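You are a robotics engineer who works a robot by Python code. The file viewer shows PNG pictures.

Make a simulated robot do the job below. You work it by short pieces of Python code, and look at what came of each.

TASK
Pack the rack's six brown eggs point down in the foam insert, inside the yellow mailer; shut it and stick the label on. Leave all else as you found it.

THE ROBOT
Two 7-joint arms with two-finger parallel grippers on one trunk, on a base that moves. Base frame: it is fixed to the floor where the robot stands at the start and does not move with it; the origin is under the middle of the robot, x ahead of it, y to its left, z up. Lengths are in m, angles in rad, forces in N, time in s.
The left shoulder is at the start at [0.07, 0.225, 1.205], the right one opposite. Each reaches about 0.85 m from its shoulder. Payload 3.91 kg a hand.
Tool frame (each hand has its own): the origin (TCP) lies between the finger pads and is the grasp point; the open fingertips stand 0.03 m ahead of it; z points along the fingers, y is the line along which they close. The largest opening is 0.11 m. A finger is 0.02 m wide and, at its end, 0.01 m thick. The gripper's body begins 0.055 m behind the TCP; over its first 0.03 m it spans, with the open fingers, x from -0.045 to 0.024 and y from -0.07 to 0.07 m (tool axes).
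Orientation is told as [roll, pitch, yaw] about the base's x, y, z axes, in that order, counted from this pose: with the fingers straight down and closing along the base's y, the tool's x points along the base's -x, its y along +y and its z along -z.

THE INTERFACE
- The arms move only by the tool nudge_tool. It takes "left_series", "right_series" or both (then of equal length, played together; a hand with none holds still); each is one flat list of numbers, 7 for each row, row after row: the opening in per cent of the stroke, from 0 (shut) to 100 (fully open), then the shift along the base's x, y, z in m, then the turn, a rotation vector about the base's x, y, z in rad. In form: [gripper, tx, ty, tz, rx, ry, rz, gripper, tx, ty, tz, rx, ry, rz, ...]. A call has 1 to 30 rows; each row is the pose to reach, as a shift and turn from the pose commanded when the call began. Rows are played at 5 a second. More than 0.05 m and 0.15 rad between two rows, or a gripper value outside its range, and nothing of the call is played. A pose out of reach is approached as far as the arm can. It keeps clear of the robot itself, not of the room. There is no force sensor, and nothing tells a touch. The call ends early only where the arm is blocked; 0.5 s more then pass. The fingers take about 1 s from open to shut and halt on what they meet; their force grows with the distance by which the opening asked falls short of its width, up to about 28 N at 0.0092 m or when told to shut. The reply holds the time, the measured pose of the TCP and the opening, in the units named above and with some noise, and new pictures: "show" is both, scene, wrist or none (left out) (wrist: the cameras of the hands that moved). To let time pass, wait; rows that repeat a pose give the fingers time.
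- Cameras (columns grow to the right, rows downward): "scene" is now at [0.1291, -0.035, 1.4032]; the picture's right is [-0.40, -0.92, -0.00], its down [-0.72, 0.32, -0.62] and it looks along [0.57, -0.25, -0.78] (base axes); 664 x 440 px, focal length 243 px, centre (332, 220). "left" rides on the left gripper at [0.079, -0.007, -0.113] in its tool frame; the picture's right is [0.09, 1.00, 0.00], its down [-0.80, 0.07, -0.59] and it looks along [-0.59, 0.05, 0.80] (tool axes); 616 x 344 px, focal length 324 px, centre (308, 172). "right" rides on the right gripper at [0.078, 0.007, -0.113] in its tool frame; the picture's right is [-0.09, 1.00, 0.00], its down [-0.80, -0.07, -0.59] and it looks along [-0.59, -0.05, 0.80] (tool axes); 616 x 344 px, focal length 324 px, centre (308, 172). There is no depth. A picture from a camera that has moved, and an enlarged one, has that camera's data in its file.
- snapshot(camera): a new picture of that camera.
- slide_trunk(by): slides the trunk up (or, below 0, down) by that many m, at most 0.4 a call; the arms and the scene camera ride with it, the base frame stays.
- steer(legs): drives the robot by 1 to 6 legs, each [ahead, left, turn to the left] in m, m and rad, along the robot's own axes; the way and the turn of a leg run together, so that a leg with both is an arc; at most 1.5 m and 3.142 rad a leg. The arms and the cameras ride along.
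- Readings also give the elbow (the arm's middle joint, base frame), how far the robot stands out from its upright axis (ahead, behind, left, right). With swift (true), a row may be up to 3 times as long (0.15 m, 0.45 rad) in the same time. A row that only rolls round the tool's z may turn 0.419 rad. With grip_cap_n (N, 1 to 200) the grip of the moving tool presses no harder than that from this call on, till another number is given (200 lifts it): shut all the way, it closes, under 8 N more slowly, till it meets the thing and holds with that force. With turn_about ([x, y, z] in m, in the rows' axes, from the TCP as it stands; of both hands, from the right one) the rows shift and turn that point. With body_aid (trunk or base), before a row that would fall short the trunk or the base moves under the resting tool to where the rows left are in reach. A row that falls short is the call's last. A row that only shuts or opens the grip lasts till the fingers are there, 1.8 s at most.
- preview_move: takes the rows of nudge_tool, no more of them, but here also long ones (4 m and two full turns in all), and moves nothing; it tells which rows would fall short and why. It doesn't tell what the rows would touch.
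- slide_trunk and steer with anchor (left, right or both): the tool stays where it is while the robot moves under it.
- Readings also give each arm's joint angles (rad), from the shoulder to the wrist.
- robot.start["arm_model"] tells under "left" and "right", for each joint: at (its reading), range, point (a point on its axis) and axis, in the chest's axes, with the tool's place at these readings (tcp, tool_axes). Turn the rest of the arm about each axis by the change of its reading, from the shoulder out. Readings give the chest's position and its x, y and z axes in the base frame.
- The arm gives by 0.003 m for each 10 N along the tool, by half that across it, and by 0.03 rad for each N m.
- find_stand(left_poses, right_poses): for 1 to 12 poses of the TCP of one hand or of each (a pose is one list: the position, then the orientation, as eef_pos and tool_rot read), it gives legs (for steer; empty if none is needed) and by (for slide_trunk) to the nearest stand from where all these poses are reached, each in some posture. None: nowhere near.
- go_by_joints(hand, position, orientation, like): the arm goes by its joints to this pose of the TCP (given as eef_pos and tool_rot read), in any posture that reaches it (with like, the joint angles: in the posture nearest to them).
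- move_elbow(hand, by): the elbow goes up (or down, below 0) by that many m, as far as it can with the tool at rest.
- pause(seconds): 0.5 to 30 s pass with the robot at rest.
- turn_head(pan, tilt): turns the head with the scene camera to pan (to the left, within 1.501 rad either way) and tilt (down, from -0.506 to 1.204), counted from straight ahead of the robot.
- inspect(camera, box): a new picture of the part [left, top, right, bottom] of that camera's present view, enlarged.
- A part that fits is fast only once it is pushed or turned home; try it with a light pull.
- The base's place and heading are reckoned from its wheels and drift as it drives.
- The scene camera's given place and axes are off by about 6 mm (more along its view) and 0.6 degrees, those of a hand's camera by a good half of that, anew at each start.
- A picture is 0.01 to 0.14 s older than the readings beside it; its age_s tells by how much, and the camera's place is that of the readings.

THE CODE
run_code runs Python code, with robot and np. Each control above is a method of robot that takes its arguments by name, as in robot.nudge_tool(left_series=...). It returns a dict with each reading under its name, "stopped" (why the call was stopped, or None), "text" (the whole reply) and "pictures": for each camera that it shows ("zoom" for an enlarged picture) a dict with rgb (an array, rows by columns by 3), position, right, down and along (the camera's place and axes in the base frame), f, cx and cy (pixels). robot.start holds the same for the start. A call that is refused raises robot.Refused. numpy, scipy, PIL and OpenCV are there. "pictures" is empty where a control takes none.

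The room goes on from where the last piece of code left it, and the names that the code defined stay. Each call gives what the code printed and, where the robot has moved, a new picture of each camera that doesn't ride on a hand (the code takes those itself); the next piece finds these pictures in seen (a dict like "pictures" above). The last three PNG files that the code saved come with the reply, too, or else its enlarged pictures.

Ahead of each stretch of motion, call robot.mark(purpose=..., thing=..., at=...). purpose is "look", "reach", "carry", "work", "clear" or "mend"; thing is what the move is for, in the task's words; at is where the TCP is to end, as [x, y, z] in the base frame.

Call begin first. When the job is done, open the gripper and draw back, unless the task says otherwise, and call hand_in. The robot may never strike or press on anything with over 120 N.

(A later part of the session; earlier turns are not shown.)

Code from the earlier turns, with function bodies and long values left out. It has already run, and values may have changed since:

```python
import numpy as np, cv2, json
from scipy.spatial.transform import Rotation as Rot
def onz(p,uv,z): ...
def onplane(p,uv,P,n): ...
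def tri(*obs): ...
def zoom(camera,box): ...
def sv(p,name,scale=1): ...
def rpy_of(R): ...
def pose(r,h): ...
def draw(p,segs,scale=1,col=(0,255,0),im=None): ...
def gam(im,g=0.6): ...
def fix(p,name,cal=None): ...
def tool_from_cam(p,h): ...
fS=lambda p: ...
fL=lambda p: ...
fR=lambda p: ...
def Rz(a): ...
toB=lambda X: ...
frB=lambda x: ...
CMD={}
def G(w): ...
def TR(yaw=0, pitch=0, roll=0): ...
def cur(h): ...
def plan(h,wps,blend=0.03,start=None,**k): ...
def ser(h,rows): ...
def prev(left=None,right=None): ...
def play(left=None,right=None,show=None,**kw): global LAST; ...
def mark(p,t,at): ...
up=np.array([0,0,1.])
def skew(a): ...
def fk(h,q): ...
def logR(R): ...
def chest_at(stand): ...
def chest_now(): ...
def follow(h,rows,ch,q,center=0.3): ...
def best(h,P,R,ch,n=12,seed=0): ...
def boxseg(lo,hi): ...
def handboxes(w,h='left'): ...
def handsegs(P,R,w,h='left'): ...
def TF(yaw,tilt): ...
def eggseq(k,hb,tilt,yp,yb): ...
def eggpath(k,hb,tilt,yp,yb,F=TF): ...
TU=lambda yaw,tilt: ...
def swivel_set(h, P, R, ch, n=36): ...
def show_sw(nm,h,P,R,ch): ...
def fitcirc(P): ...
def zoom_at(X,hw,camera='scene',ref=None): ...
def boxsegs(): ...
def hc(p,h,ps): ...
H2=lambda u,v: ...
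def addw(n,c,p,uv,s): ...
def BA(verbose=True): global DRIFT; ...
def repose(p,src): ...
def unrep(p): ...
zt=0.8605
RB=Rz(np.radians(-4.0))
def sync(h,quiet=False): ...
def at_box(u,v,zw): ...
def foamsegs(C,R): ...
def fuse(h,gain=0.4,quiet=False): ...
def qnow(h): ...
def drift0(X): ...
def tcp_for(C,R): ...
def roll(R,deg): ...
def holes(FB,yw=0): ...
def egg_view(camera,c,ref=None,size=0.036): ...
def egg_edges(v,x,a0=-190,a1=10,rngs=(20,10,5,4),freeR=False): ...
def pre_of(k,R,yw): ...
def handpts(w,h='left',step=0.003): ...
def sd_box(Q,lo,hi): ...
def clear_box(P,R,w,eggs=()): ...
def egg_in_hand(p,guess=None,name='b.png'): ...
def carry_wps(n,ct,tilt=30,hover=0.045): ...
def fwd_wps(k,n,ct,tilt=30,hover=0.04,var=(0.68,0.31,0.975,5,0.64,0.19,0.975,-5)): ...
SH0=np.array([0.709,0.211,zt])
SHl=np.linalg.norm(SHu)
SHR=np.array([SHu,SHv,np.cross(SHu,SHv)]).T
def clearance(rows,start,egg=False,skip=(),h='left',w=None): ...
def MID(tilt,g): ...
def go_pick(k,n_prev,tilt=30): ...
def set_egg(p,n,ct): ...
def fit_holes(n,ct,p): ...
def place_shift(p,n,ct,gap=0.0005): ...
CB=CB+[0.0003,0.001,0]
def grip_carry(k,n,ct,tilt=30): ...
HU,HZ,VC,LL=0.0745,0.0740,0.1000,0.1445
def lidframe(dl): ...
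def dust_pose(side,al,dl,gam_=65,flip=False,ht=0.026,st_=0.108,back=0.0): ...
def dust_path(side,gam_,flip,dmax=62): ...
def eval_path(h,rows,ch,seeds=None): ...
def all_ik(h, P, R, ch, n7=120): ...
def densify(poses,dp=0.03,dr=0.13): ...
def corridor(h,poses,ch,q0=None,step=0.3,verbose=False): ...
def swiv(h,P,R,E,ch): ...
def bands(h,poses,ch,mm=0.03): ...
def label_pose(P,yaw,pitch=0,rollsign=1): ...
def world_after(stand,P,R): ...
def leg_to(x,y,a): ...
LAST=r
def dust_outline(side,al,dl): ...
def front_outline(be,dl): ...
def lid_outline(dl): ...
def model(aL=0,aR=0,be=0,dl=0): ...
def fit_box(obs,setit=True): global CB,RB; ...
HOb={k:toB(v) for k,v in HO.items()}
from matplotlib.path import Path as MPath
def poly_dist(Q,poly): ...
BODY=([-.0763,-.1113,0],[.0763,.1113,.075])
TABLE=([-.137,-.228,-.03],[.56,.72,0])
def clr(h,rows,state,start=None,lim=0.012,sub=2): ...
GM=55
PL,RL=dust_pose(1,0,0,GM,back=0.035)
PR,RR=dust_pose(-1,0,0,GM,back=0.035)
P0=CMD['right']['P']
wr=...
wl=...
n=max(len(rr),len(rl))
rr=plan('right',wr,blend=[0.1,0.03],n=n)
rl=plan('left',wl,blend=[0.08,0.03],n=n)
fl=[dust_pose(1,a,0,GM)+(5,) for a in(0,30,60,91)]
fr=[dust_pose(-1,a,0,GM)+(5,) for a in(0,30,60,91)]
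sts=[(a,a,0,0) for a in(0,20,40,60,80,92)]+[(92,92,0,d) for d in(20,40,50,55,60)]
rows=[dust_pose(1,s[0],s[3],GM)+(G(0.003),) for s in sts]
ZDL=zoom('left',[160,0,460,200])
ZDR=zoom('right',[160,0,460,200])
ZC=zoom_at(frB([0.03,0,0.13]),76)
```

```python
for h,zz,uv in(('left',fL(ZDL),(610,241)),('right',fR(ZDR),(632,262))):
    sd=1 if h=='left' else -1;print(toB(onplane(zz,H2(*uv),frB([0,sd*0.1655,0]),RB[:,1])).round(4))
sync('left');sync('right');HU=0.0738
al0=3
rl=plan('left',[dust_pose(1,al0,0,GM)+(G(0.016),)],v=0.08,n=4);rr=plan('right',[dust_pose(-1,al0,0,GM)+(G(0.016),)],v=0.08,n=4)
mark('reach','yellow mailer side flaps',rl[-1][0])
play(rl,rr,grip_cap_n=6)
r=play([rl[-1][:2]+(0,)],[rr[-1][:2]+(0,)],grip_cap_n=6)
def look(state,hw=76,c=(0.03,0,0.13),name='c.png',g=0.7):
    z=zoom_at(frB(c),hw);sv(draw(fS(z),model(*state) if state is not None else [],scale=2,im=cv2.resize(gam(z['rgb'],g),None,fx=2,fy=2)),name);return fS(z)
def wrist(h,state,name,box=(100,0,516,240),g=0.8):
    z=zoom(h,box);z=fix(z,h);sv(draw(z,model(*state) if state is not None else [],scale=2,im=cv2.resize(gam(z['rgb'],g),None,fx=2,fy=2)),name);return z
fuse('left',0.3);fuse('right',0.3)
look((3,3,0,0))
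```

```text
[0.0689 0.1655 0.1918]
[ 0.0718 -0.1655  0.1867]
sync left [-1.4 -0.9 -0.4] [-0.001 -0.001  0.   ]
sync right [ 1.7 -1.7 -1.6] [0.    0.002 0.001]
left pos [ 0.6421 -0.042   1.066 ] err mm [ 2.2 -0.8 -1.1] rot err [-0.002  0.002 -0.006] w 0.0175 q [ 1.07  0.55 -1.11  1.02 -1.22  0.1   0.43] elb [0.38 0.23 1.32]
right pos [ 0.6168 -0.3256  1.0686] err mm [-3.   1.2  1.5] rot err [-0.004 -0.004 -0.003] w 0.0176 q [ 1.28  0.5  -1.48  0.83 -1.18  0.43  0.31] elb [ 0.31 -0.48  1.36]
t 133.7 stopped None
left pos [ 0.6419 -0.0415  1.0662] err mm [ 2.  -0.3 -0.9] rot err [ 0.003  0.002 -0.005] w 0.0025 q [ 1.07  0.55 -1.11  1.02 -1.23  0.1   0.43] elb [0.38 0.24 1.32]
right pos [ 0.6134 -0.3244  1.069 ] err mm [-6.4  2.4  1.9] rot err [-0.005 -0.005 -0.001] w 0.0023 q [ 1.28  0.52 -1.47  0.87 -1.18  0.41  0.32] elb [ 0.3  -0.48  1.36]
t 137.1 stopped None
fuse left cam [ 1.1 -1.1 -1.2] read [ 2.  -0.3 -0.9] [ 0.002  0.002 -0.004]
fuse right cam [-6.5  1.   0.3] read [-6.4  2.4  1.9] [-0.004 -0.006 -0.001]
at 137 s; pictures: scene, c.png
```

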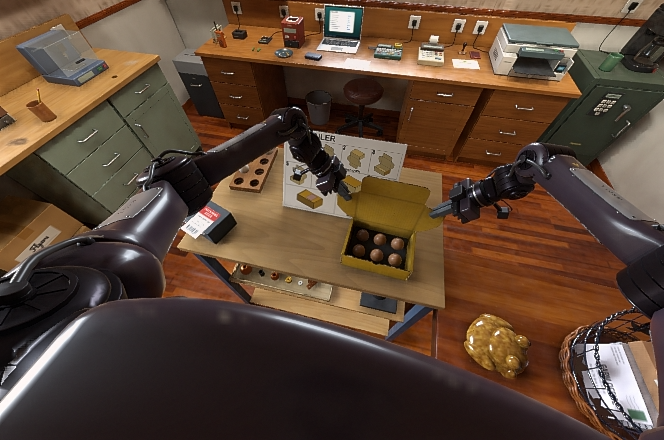

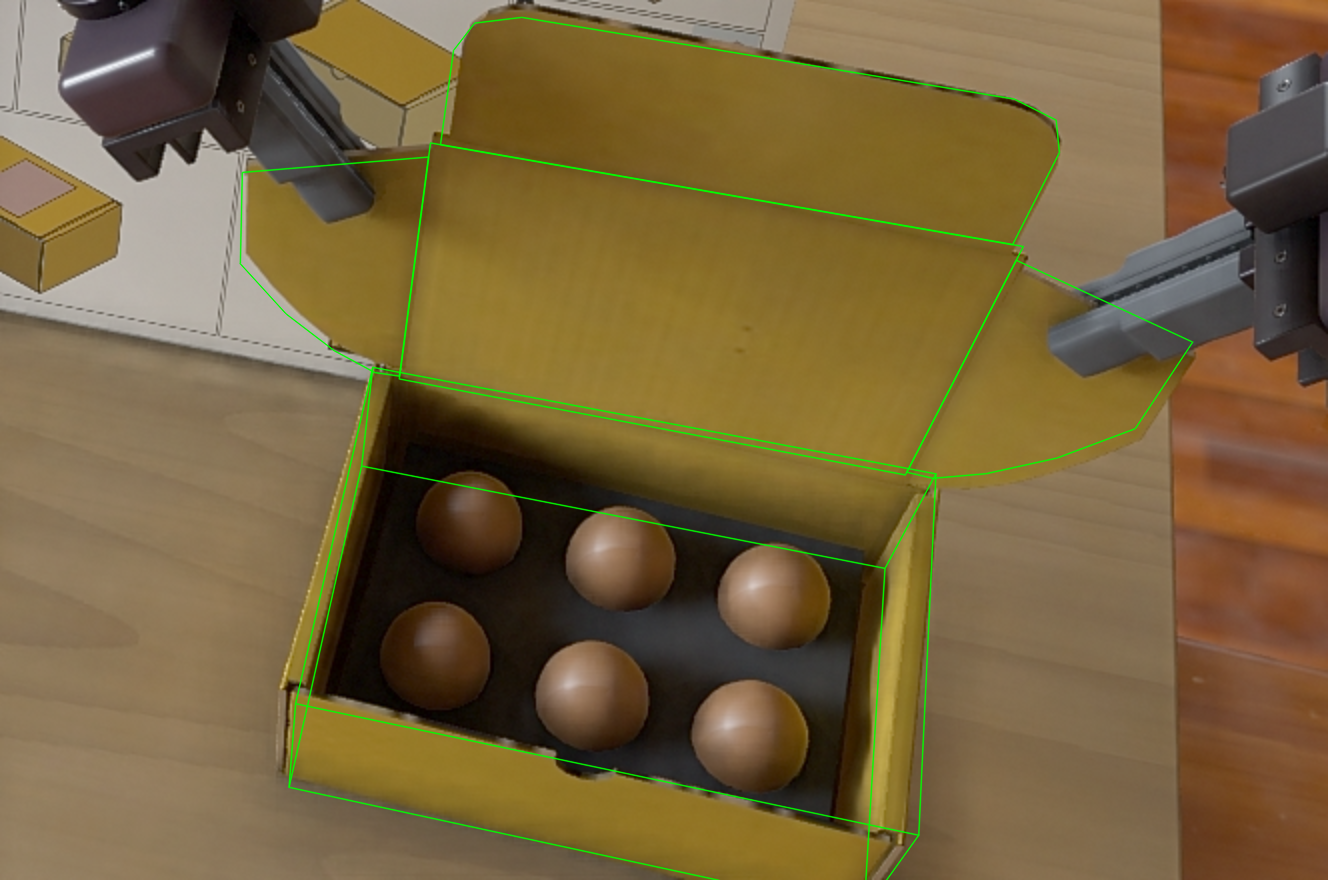

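```python
zs=look(None,name='c.png')
zl_=wrist('left',(3,3,0,0),'a.png',box=(60,0,556,277));zr_=wrist('right',(3,3,0,0),'b.png',box=(60,0,556,277))
print(LAST['text'])
```

```text
t: 137.1
left_eef_pos: [0.6419, -0.0415, 1.0662]
left_tool_rot: [-0.003, -0.608, -1.592]
left_gripper_width: 0.0025
left_joint angles: [1.073, 0.548, -1.11, 1.025, -1.225, 0.101, 0.428]
left_elbow: [0.3824, 0.2363, 1.3169]
right_eef_pos: [0.6134, -0.3244, 1.069]
right_tool_rot: [-0.007, -0.607, 1.451]
right_gripper_width: 0.0023
right_joint angles: [1.276, 0.522, -1.466, 0.866, -1.175, 0.412, 0.321]
right_elbow: [0.303, -0.484, 1.36]
left joints allow a turn about the tool's z of: [4.363, -2.793]
right joints allow a turn about the tool's z of: [2.967, -4.189]
trunk travel left (down, up): [-0.931, 0.009]
robot x, y, heading: [0.0264, -0.0853, -0.14]
stands out: [0.67, 0.265, 0.441, 0.423]
chest position: [0.035, -0.0877, 1.4375]
chest axes: [[0.9905, -0.1372, -0.0055], [0.1372, 0.9905, 0.0005], [0.0054, -0.0012, 1.0]]
head pan, tilt: [0.3, 0.97]
at 137 s; pictures: c.png, a.png, b.png
```

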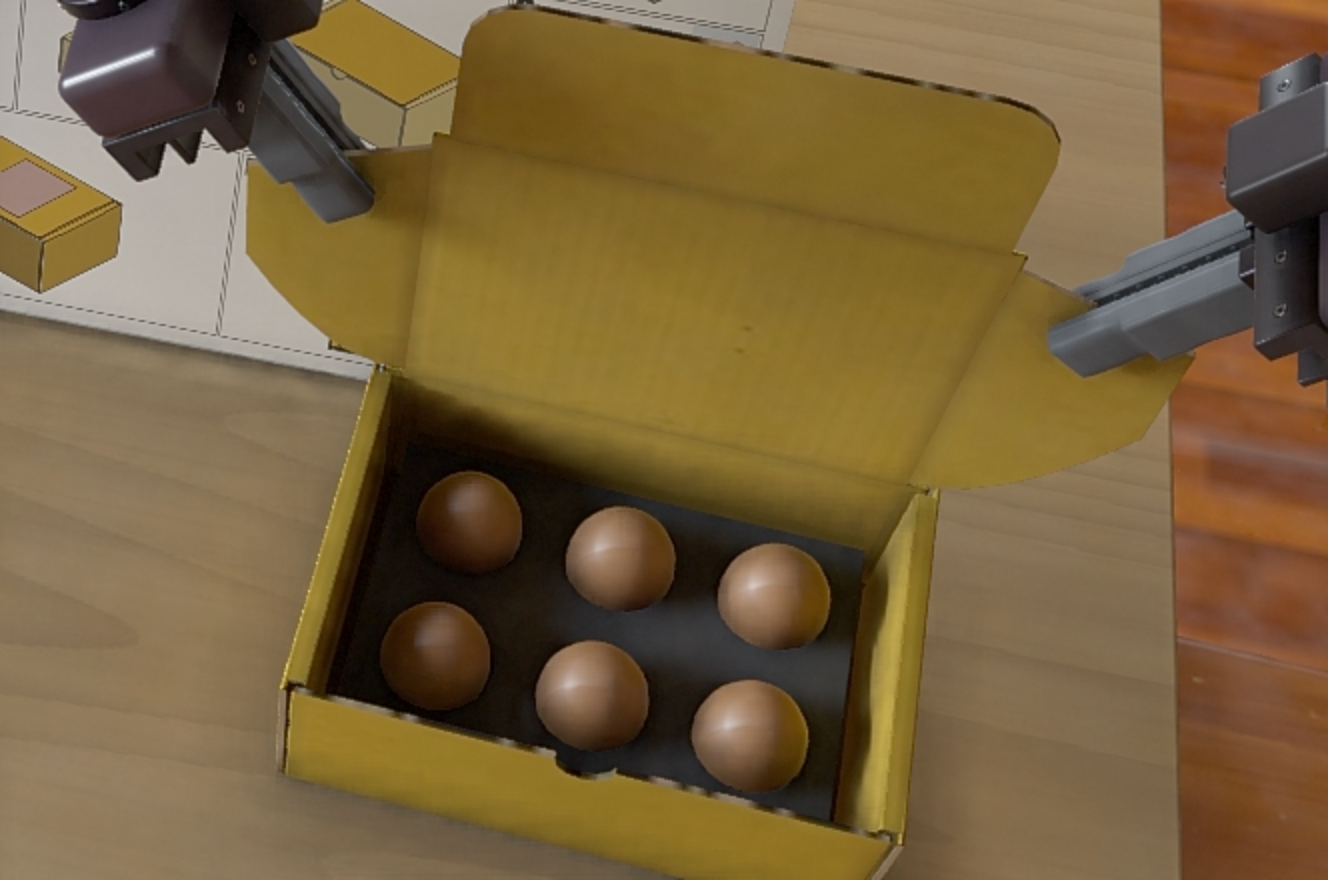

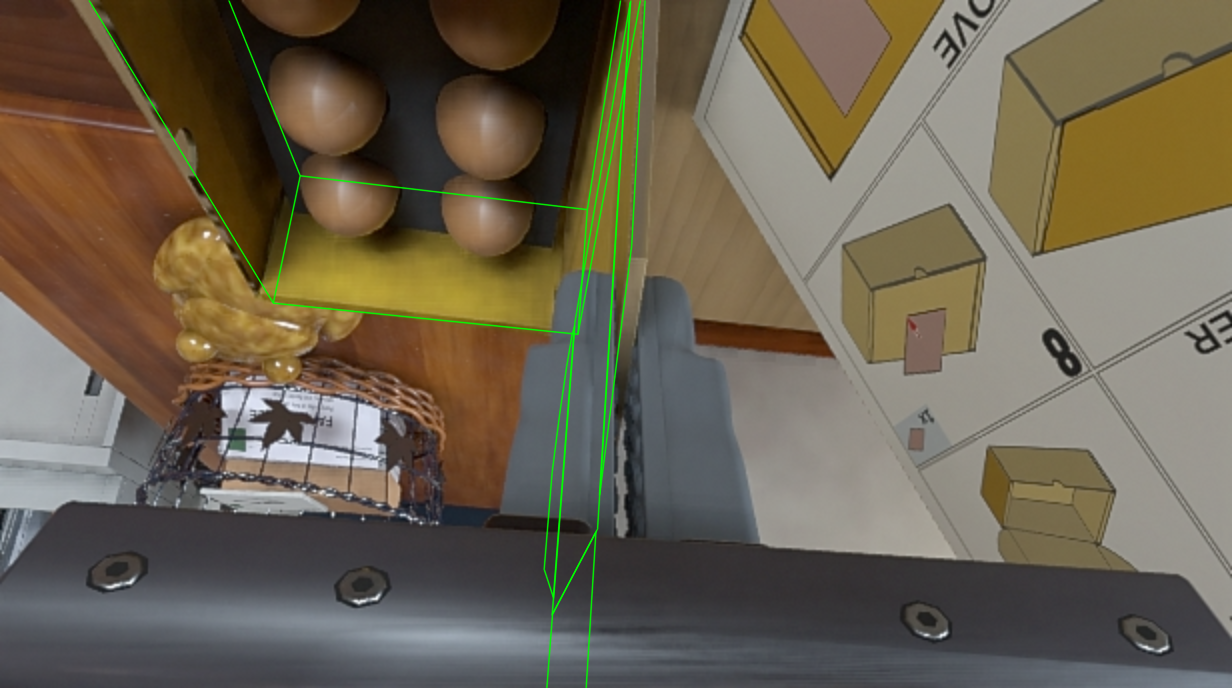

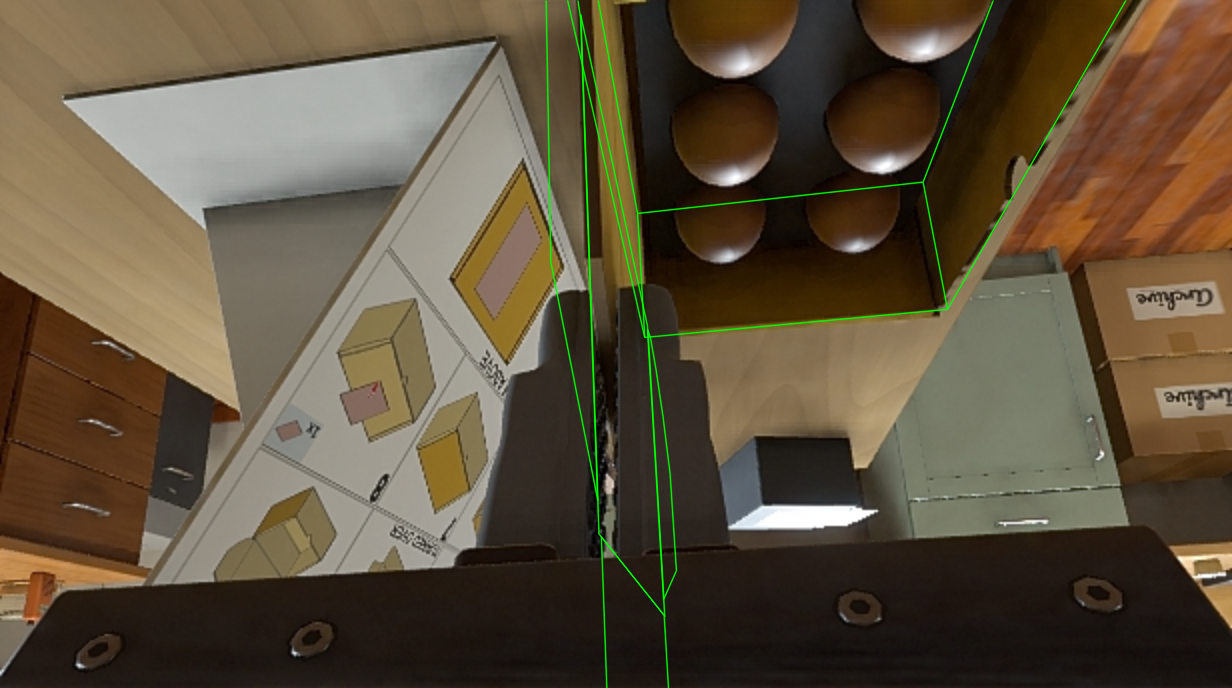

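```python
obs=[(zs,H2(281,686),(-0.0763,0.1113,0.075)),(zs,H2(904,845),(-0.0763,-0.1113,0.075)),(zs,H2(375,368),(0.075,0.1113,0.075)),(zs,H2(939,489),(0.075,-0.1113,0.075)),(zs,H2(279,770),(-0.0763,0.1113,0.0)),
(zl_,H2(262,305),(-0.0763,-0.1113,0.075)),(zr_,H2(946,312),(-0.0763,0.1113,0.075))]
fit_box(obs);HO={k:frB(v) for k,v in HOb.items()};print(CB,np.degrees(np.arctan2(RB[1,0],RB[0,0])))
print([toB(onz(zs,H2(*u),zt+0.2185)).round(4) for u in((433,134),(1027,255))])
def meas(h):
    p=robot.snapshot(camera=h)['pictures'][h];P,R=tool_from_cam(p,h);Pr,Rr,w=pose(LAST,h);U,_,Vt=np.linalg.svd(R+Rr);return 0.6*P+0.4*Pr,U@Vt
for h,sd in(('left',1),('right',-1)):
    P,R=meas(h);print(h,'vs cmd',((P-CMD[h]['P'])*1000).round(1));tip=toB(P+0.03*R[:,2]);print(' tip',tip.round(4),'y axis',(RB.T@R[:,1]).round(3))
```

```text
box shift [-0.0006  0.002  -0.0368] res mm [ 1.7  2.8  0.1 -0.   0.4 -1.8 -0.7 -0.6  0.1  2.9 -0.6 -3.4 -3.6  1.
 -1.8]
[ 0.5578481  -0.17697213  0.8605    ] -6.132522760459692
[array([0.0751, 0.1008, 0.2185]), array([ 0.0749, -0.1005,  0.2185])]
left vs cmd [ 1.  -0.5 -0.7]
 tip [0.07   0.1261 0.1809] y axis [ 0.996  0.085 -0.003]
right vs cmd [-4.5  1.1  0.7]
 tip [ 0.0714 -0.1244  0.1829] y axis [-1.     0.017 -0.006]
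at 137 s; pictures: none, as the robot has not moved
```

```python
CB=CB+RB@[-0.002,0,0];HU=0.074;HO={k:frB(v) for k,v in HOb.items()}
for h in('left','right'):
    P,R=meas(h);CMD[h].update(P=P,R=R)
def about(p,c,axis,deg):
    Rr=Rot.from_rotvec(np.asarray(axis)*np.radians(deg)).as_matrix();return (c+Rr@(p[0]-c),Rr@p[1],p[2])
def ease(n,a=0.25):
    t=np.linspace(0,1,400);v=np.minimum(1,np.minimum(0.35+0.65*t/a,0.3+0.7*(1-t)/a));s=np.cumsum(v);s/=s[-1];return np.interp(np.arange(1,n+1)/n,t,s)
def flap_alpha(h):
    y=RB.T@CMD[h]['R'][:,1];return np.degrees(np.arctan2(y[1],y[0])) if h=='left' else np.degrees(np.arctan2(y[1],-y[0]))
aL,aR=flap_alpha('left'),flap_alpha('right');print(aL,aR)
E=ease(15)
rl=[about(cur('left'),frB([HU,VC,0]),up,(91-aL)*e) for e in E];rr=[about(cur('right'),frB([HU,-VC,0]),up,-(91-aR)*e) for e in E]
for rows in(rl,rr):P,R,_=rows[-1];print(toB(P+0.03*R[:,2]).round(4),(RB.T@R[:,1]).round(3))
t=prev(rl,rr);assert 'every row' in t
mark('work','yellow mailer side flaps',rl[-1][0])
r=play(rl,rr)
for h in('left','right'):
    P,R=meas(h);print(h,((P-CMD[h]['P'])*1000).round(1),toB(P+0.03*R[:,2]).round(4),(RB.T@R[:,1]).round(3))
zl_=wrist('left',(91,91,0,0),'a.png',box=(60,0,556,277));zr_=wrist('right',(91,91,0,0),'b.png',box=(60,0,556,277));zs=look((91,91,0,0))
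```

```text
4.866282001590177 0.958582639049094
[0.0479 0.0997 0.1809] [-0.017  1.    -0.003]
[ 0.0496 -0.0994  0.1829] [ 0.017  1.    -0.006]
PREVIEW every row is in reach
left pos [ 0.5964 -0.0804  1.0671] err mm [-0.6  0.7  1.1] rot err [0.004 0.003 0.002] w 0.0022 q [ 0.67  0.47 -0.91  1.66 -0.95 -1.18  1.89] elb [0.33 0.22 1.23]
right pos [ 0.5794 -0.2797  1.0689] err mm [ 1.8 -1.1  0.9] rot err [0.003 0.003 0.007] w 0.0023 q [ 0.84  0.62 -1.09  1.68 -0.97 -0.97  2.  ] elb [ 0.23 -0.51  1.27]
t 141.1 stopped None
left [-0.6  0.2  1. ] [0.0472 0.1    0.1819] [-0.019  1.     0.001]
right [ 0.7 -0.4  0.2] [ 0.0503 -0.0995  0.183 ] [ 0.01   1.    -0.003]
at 141 s; pictures: scene, a.png, b.png, c.png
```

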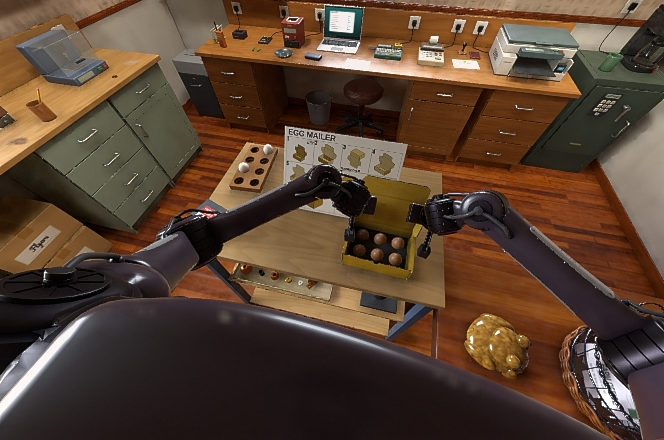

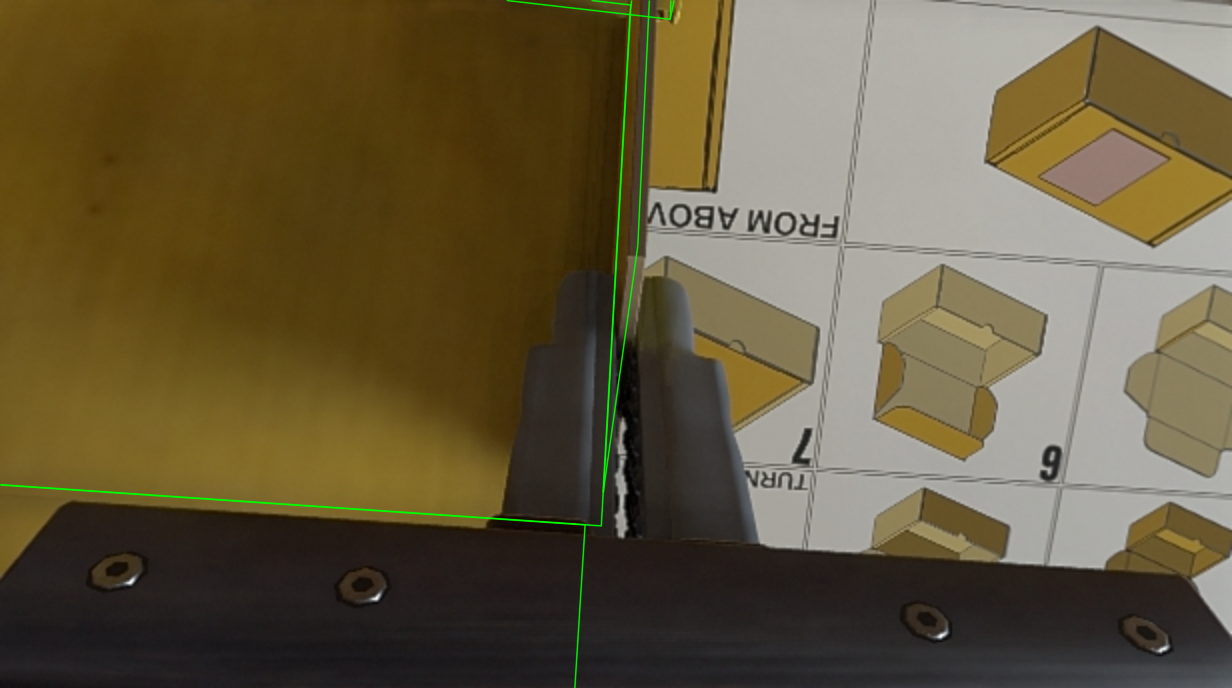

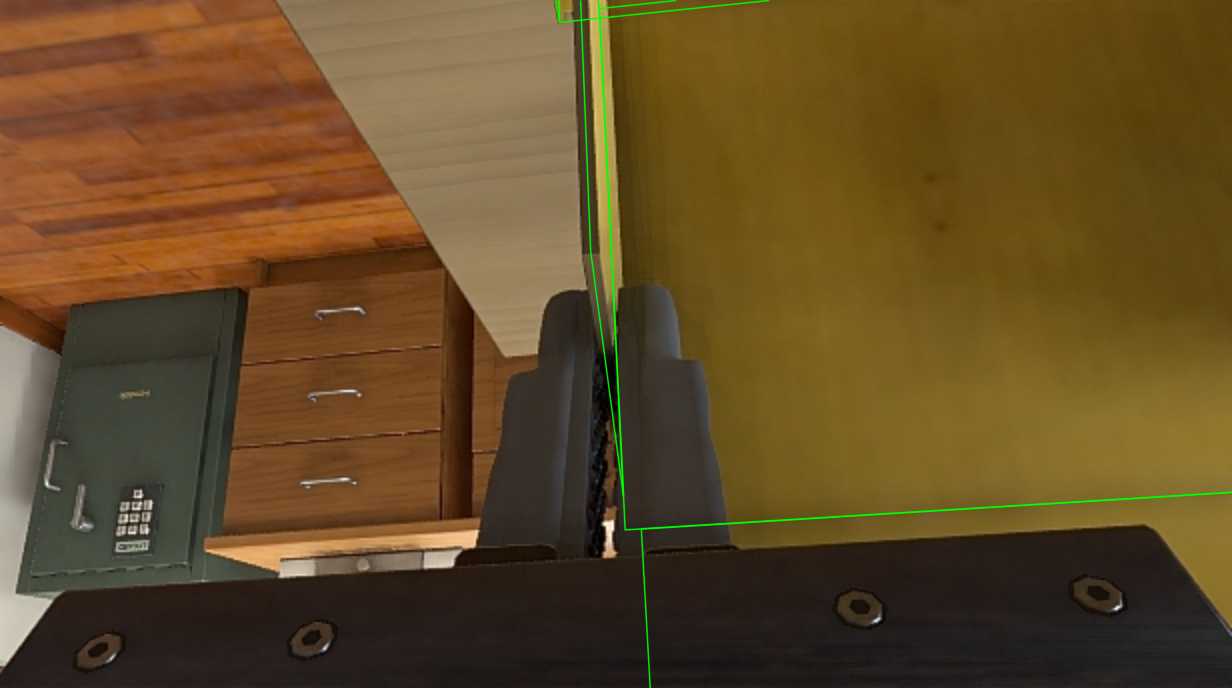

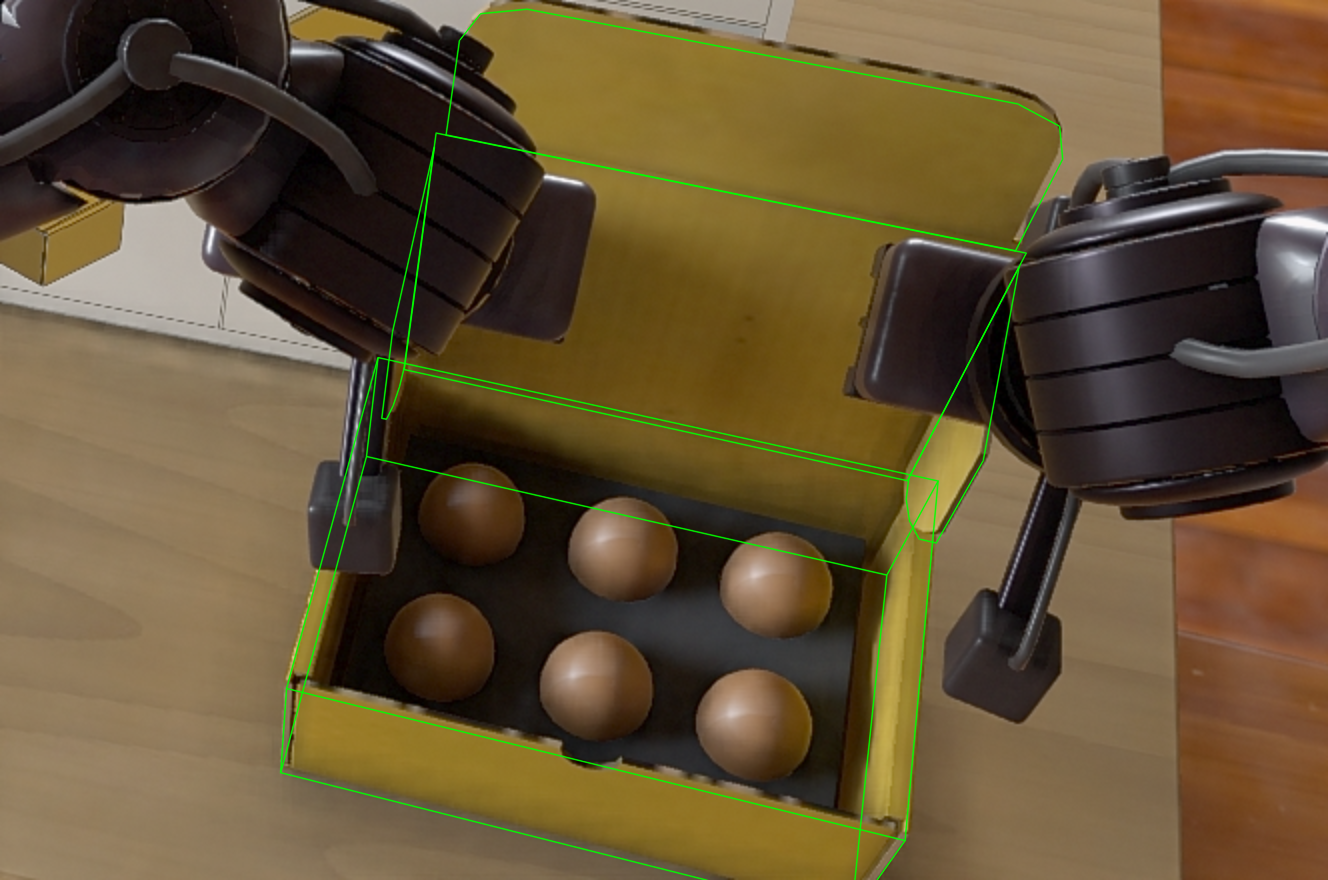

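```python
obs=[(zs,H2(289,680),(-0.0763,0.1113,0.075)),(zs,H2(907,826),(-0.0763,-0.1113,0.075)),(zs,H2(284,764),(-0.0763,0.1113,0.0))]
CB0,RB0=CB.copy(),RB.copy();fit_box(obs,False)
pl_,Rl_=meas('left');pr_,Rr_=meas('right');tl=pl_+0.03*Rl_[:,2];tr=pr_+0.03*Rr_[:,2];print(toB(tl).round(4),toB(tr).round(4))
# lid-top ears and wall corners in the hand cameras
print('L crease top',toB(onz(zl_,H2(600,521),zt+0.2185)).round(4),'L wall',toB(onz(zl_,H2(680,18),zt+0.075)).round(4),'R wall',toB(onz(zr_,H2(556,18),zt+0.075)).round(4))
print('marks',tri((zl_,H2(110,159)),(zr_,H2(930,178)))[1],toB(tri((zl_,H2(110,159)),(zr_,H2(930,178)))[0]).round(4),toB(tri((zl_,H2(94,210)),(zr_,H2(939,227)))[0]).round(4))
E=ease(12)
hc_=frB([HU,0,HZ]);ax=-RB[:,1]
rl=[about(cur('left'),hc_,ax,58*e) for e in E];rr=[about(cur('right'),hc_,ax,58*e) for e in E]
print(toB(rl[-1][0]),rpy_of(rl[-1][1]));t=prev(rl,rr)
def front_pose(side,be,dl,r=0.042,vt=0.072,out=0.0,cam_in=True,eta=90):
    es,en=lidframe(dl);b=np.radians(be);ef=np.cos(b)*es+np.sin(b)*en;e=np.radians(eta);vv=np.array([0,side,0.])
    z=-(np.cos(e)*ef+np.sin(e)*vv);x=-(np.sin(e)*ef-np.cos(e)*vv)*(1 if cam_in else -1)
    tip=np.array([HU,0,HZ])+LL*es+r*ef+vt*vv
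    return frB(tip-(0.03+out)*z),RB@np.array([x,np.cross(z,x),z]).T
ch=chest_now()
for ci in(True,False):
  for eta in(90,75):
    ps=[rl[-1],(rl[-1][0]-0.04*rl[-1][1][:,2],rl[-1][1]),front_pose(1,0,58,out=0.05,cam_in=ci,eta=eta),front_pose(1,0,58,cam_in=ci,eta=eta)]+[front_pose(1,b,55,cam_in=ci,eta=eta) for b in(30,60,85)]
    print(ci,eta,corridor('left',ps,ch))
```

```text
box shift [ 0.0047 -0.0001  0.0082] res mm [ 0.2 -0.2 -0.   0.1 -0.2  0.1  0.4]
[0.0472 0.1    0.1819] [ 0.0503 -0.0995  0.183 ]
L crease top [0.069  0.0993 0.2185] L wall [0.0755 0.1139 0.075 ] R wall [ 0.0747 -0.1121  0.075 ]
marks [0.0007, 0.0007] [ 0.0746 -0.0219  0.1375] [ 0.0746 -0.0221  0.1514]
[-0.06048187  0.099478    0.10698131] [-2.82931777 -1.51826906  2.72980955]
PREVIEW every row is in reach
True 90 (0.48, [-0.1, 0.1, -0.8, 1.2, 1.0, 0.4, 0.4], [0.8, 0.5, -2.0, 0.8, 0.9, 1.1, -1.0])
True 75 (0.48, [-0.1, 0.1, -0.8, 1.2, 1.0, 0.4, 0.4], [0.5, 0.5, -1.5, 0.8, 0.7, 1.2, -1.2])
False 90 (0.48, [-0.1, 0.1, -0.8, 1.2, 1.0, 0.4, 0.4], [0.7, 0.6, -1.7, 1.0, 0.3, 1.2, 1.6])
False 75 (0.48, [-0.1, 0.1, -0.8, 1.2, 1.0, 0.4, 0.4], [0.5, 0.6, -1.3, 0.9, 0.1, 1.3, 1.4])
at 141 s; pictures: scene
```

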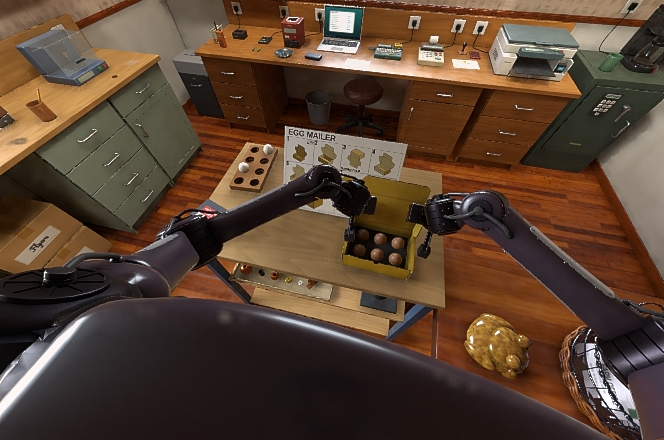

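```python
CB=CB+RB@[0.0015,0,0];RB=Rz(0.005)@RB;HO={k:frB(v) for k,v in HOb.items()}
hc_=frB([HU,0,HZ]);ax=-RB[:,1];E=ease(12)
rl=[about(cur('left'),hc_,ax,58*e) for e in E];rr=[about(cur('right'),hc_,ax,58*e) for e in E]
sts=[(91,91,0,58*e) for e in E];clr('left',rl,sts,sub=1,lim=0.03);clr('right',rr,sts,sub=1,lim=0.03)
mark('work','yellow mailer lid',rl[-1][0])
r=play(rl,rr)
for h in('left','right'):
    P,R=meas(h);print(h,((P-CMD[h]['P'])*1000).round(1),toB(P+0.03*R[:,2]).round(4),(RB.T@R[:,1]).round(3))
ST=(91,91,0,58)
zl_=wrist('left',ST,'a.png',box=(0,0,616,344));zr_=wrist('right',ST,'b.png',box=(0,0,616,344));zs=look(ST,c=(-0.02,0,0.11))
```

```text
clear left {'body': (19.4, 11), 'table': (21.8, 11), 'dL': (-1.5, 3), 'lid': (17.3, 0)}
clear right {'body': (21.2, 11), 'table': (23.1, 11), 'dR': (-1.5, 3), 'lid': (16.4, 6)}
left pos [ 0.5057 -0.0715  0.9694] err mm [-1.1  0.4  2.8] rot err [ 0.001 -0.012  0.003] w 0.0022 q [-0.14  0.06 -0.76  1.21  0.91  0.44  0.36] elb [0.1  0.13 1.14]
right pos [ 0.4853 -0.2683  0.9712] err mm [-0.   0.9  2.8] rot err [-0.002 -0.007  0.006] w 0.0026 q [ 0.38  0.36 -1.75  1.1   1.47 -0.28  0.89] elb [ 0.16 -0.42  1.17]
t 146.6 stopped None
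left [-1.2 -0.4  2.6] [-0.0323  0.099   0.1106] [-0.008  1.    -0.009]
right [0.2 0.7 2.4] [-0.0322 -0.0988  0.1119] [0.012 1.    0.015]
at 147 s; pictures: scene, a.png, b.png, c.png
```

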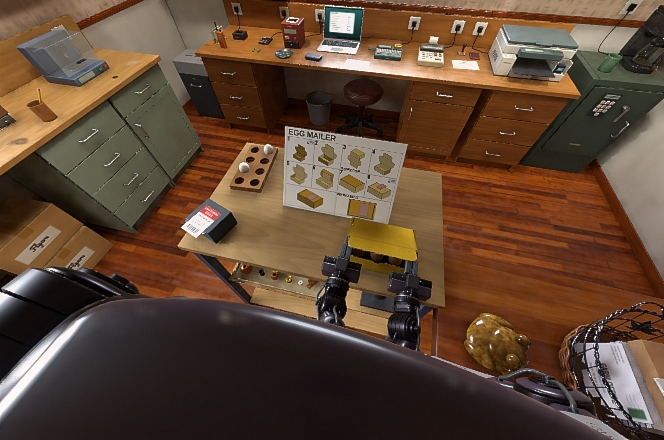

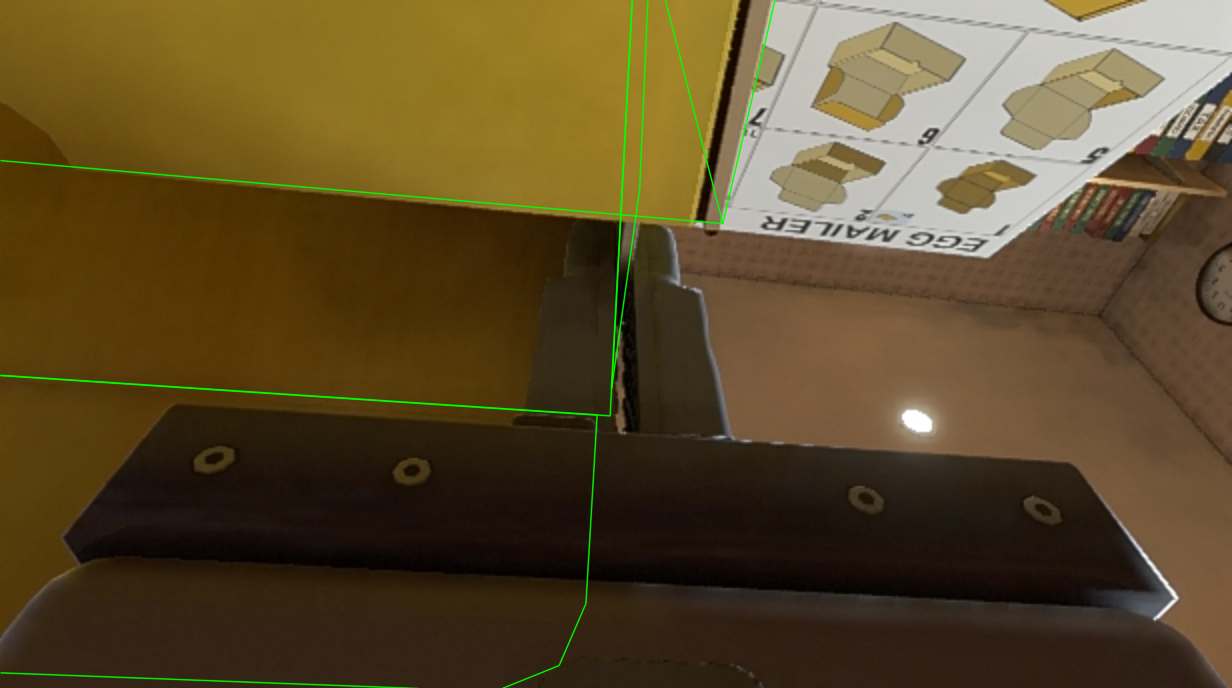

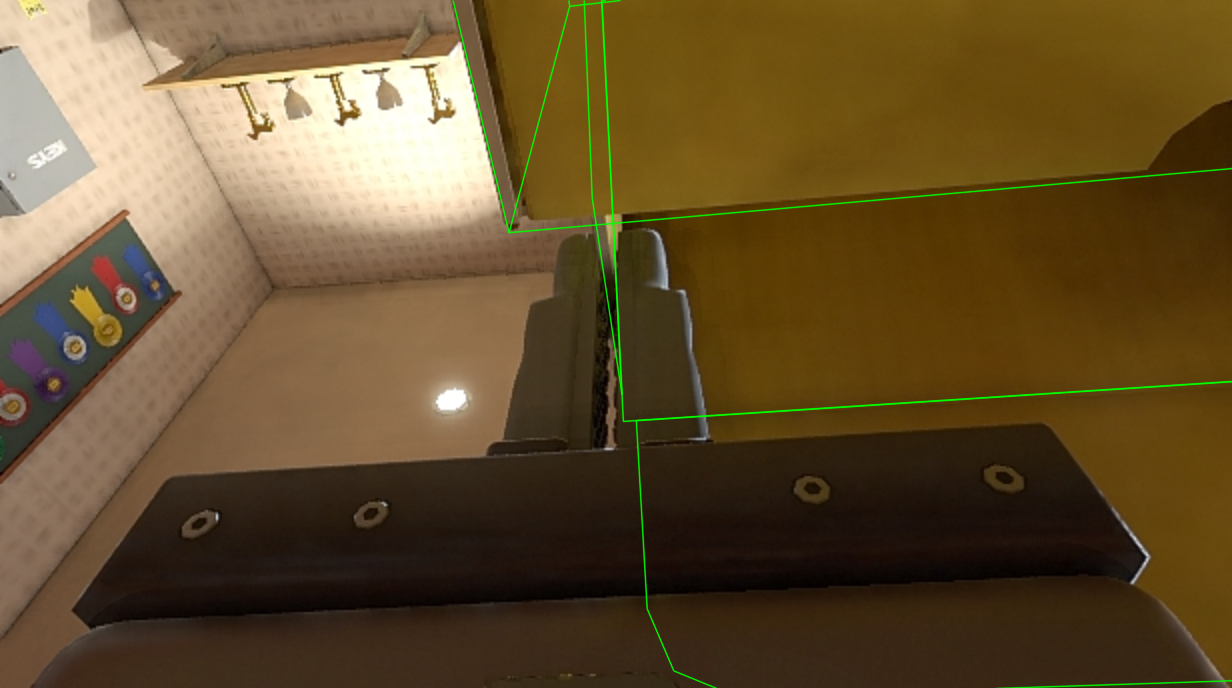

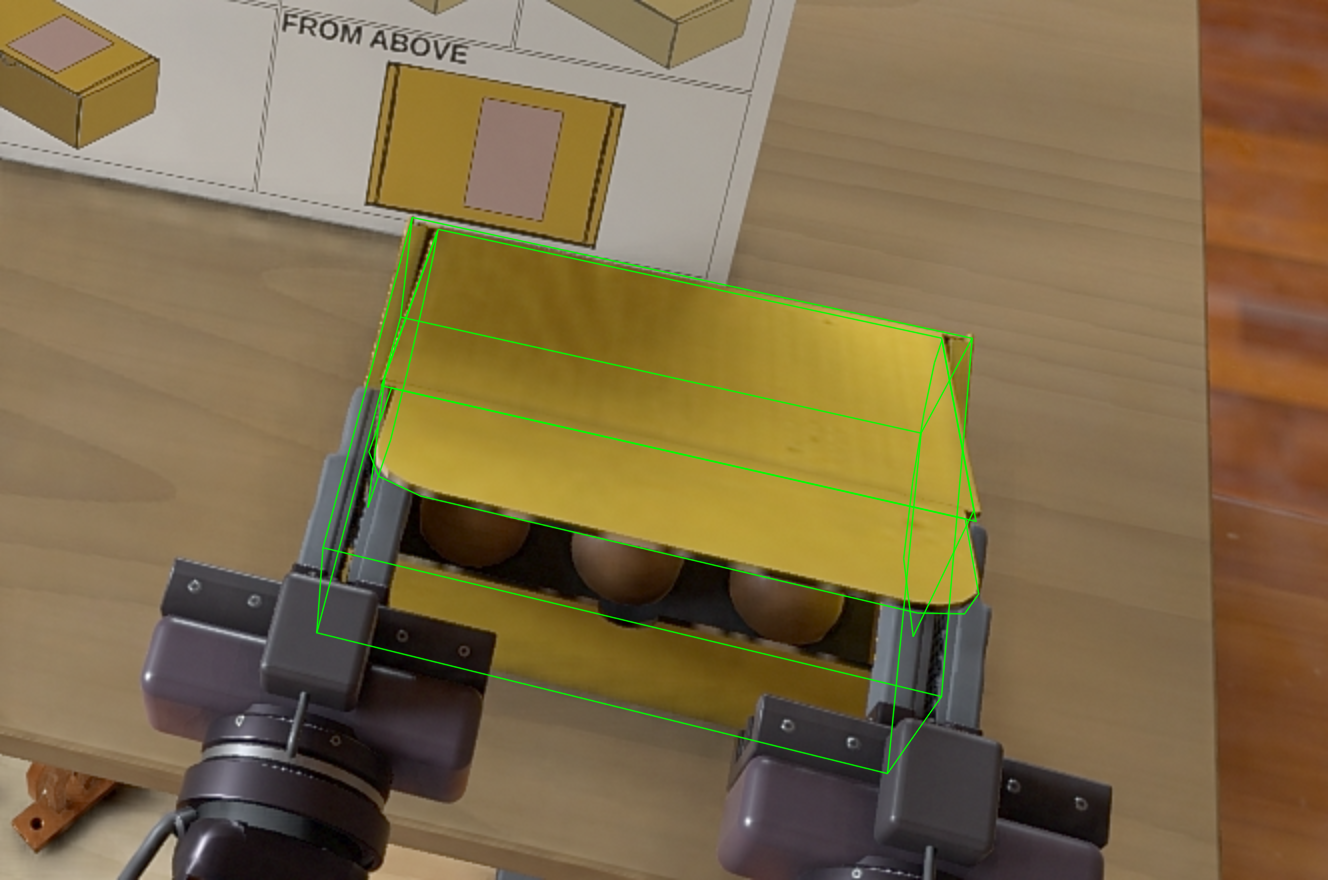

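```python
ZSH=zoom_at([0.735,-0.12,0.91],30);sv(gam(ZSH['rgb'],0.8),'b.png',2)
DL=56.8;ST=(90,90,0,DL)
P0,R0_,_=cur('left');g=G(0.02)
Ppre,Rf=front_pose(1,0,DL,r=0.047,vt=0.079,out=0.035)
Rmid=Rot.from_rotvec(0.45*logR(Rf@R0_.T)).as_matrix()@R0_
wl=[(P0-0.04*R0_[:,2]+up*0.004,R0_,g),(frB([-0.115,0.155,0.15]),Rmid,G(0.026)),(front_pose(1,0,DL,r=0.05,vt=0.079,out=0.06)[0],Rf,G(0.03)),(Ppre,Rf,G(0.03))]
rl=plan('left',wl,blend=[0.015,0.05,0.02],start=(P0,R0_,g),v=0.18);print(len(rl))
c=clr('left',rl,ST,start=(P0,R0_,g),lim=0.02)
fold=[front_pose(1,b,DL,r=0.047,vt=0.079)+(2,) for b in(0,35,70,101)]
t=robot.preview_move(left_series=ser('left',rl+fold))['text'];print(t)
for be,dl in((90,57),(101,57),(103,57),(102,62),(102,65)):
    row=[front_pose(1,be,dl,r=0.047,vt=0.079)+(G(0.0023),)];print(be,dl,toB(front_outline(be,dl)[3]).round(4));clr('left',row,(90,90,be,dl),start=row[0],sub=1)
```

```text
17
clear left {'dL': (7.8, 0)}
every row is in reach
90 57 [-0.0837  0.0765  0.0965]
clear left {'dL': (3.1, 0), 'front': (-0.4, 0)}
101 57 [-0.0723  0.0765  0.0906]
clear left {'dL': (-0.6, 0), 'front': (-0.4, 0)}
103 57 [-0.0701  0.0765  0.0897]
clear left {'dL': (-1.3, 0), 'front': (-0.4, 0)}
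102 62 [-0.0721  0.0765  0.0774]
clear left {'body': (6.4, 0), 'dL': (-1.2, 0), 'front': (-0.4, 0)}
102 65 [-0.072   0.0765  0.0698]
clear left {'body': (-0.3, 0), 'dL': (-1.2, 0), 'front': (-0.4, 0)}
at 147 s; pictures: scene, b.png
```

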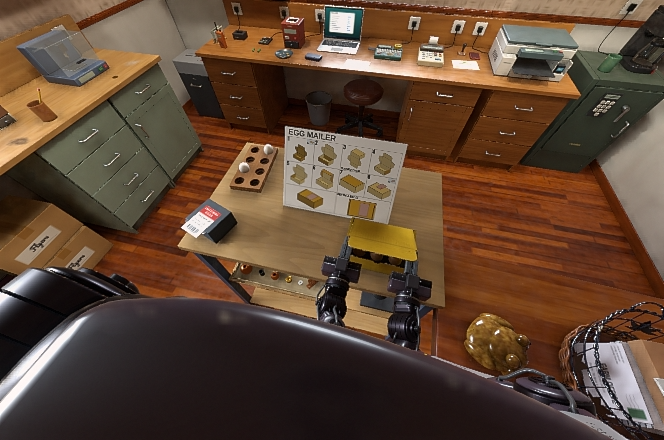

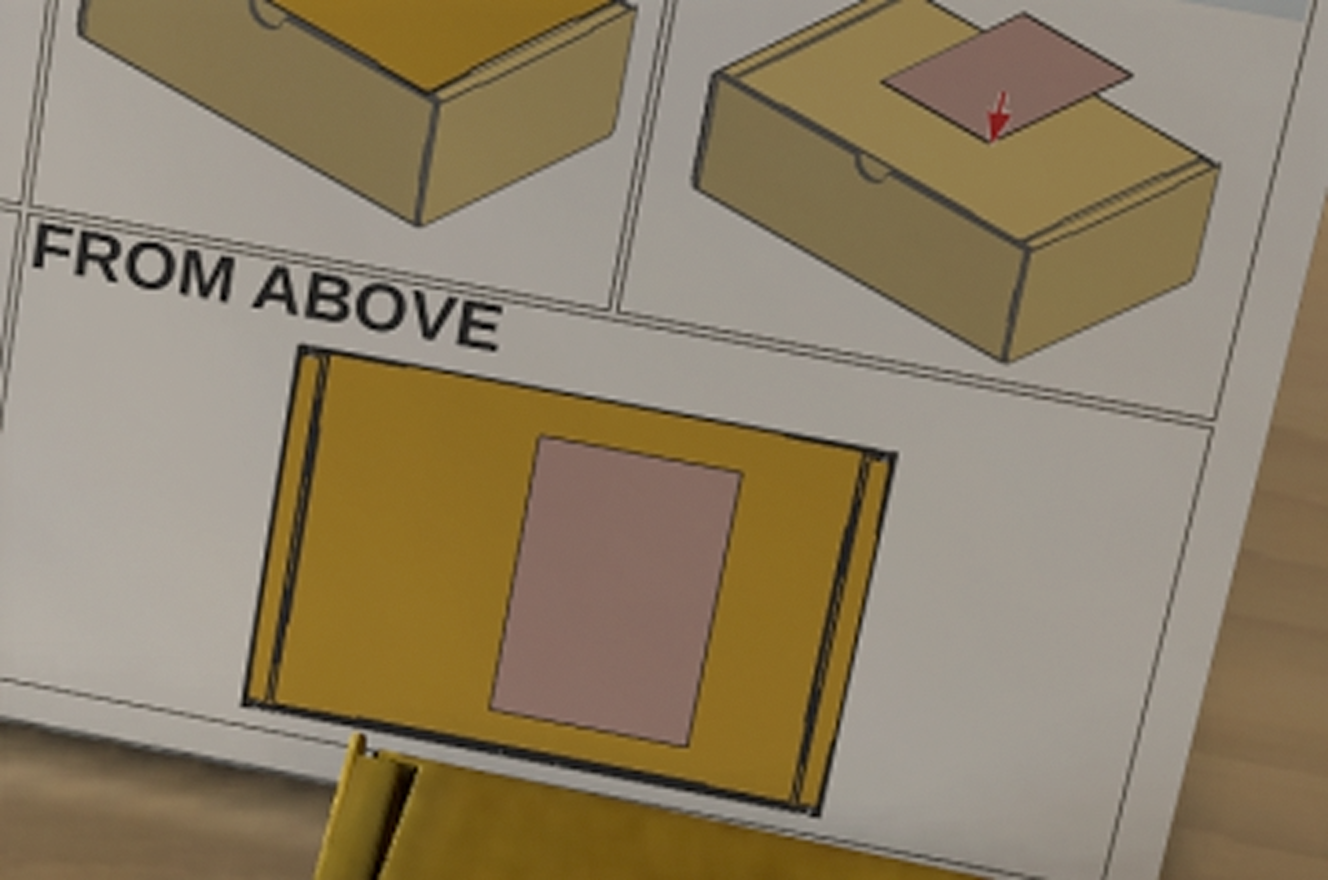

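```python
Hh=cv2.getPerspectiveTransform(np.float32([(299,345),(897,453),(820,816),(242,705)]),np.float32([(.0763,.1113),(.0763,-.1113),(-.0763,-.1113),(-.0763,.1113)]))
LQ=cv2.perspectiveTransform(np.float32([[(540,435),(743,472),(688,747),(491,708)]]),Hh)[0];print(LQ.round(4),LQ.mean(0))
mark('reach','yellow mailer front flap',Ppre)
r=play([(P0,R0_,g)]+rl)
pl=fuse('left',0.6);pr=fuse('right',0.0)
zl_=wrist('left',ST,'a.png',box=(100,0,516,240));zs=look(ST,c=(-0.02,0,0.11))
```

```text
[[ 0.0578  0.0176]
 [ 0.0578 -0.0581]
 [-0.0581 -0.058 ]
 [-0.0575  0.0175]] [ 1.0997057e-05 -2.0249097e-02]
left pos [ 0.4868 -0.026   1.0391] err mm [ 0.6 -1.1 -0.3] rot err [-0.006  0.007  0.003] w 0.0292 q [ 0.74  0.89 -1.58  1.32  0.09  1.12 -0.18] elb [0.3  0.33 1.29]
t 151.8 stopped None
fuse left cam [ 0.6 -0.2 -0.7] read [ 0.6 -1.1 -0.3] [-0.006  0.007  0.002]
fuse right cam [0.9 1.9 0.6] read [-0.1  2.3  3.2] [-0.003 -0.007  0.003]
at 152 s; pictures: scene, a.png, c.png
```

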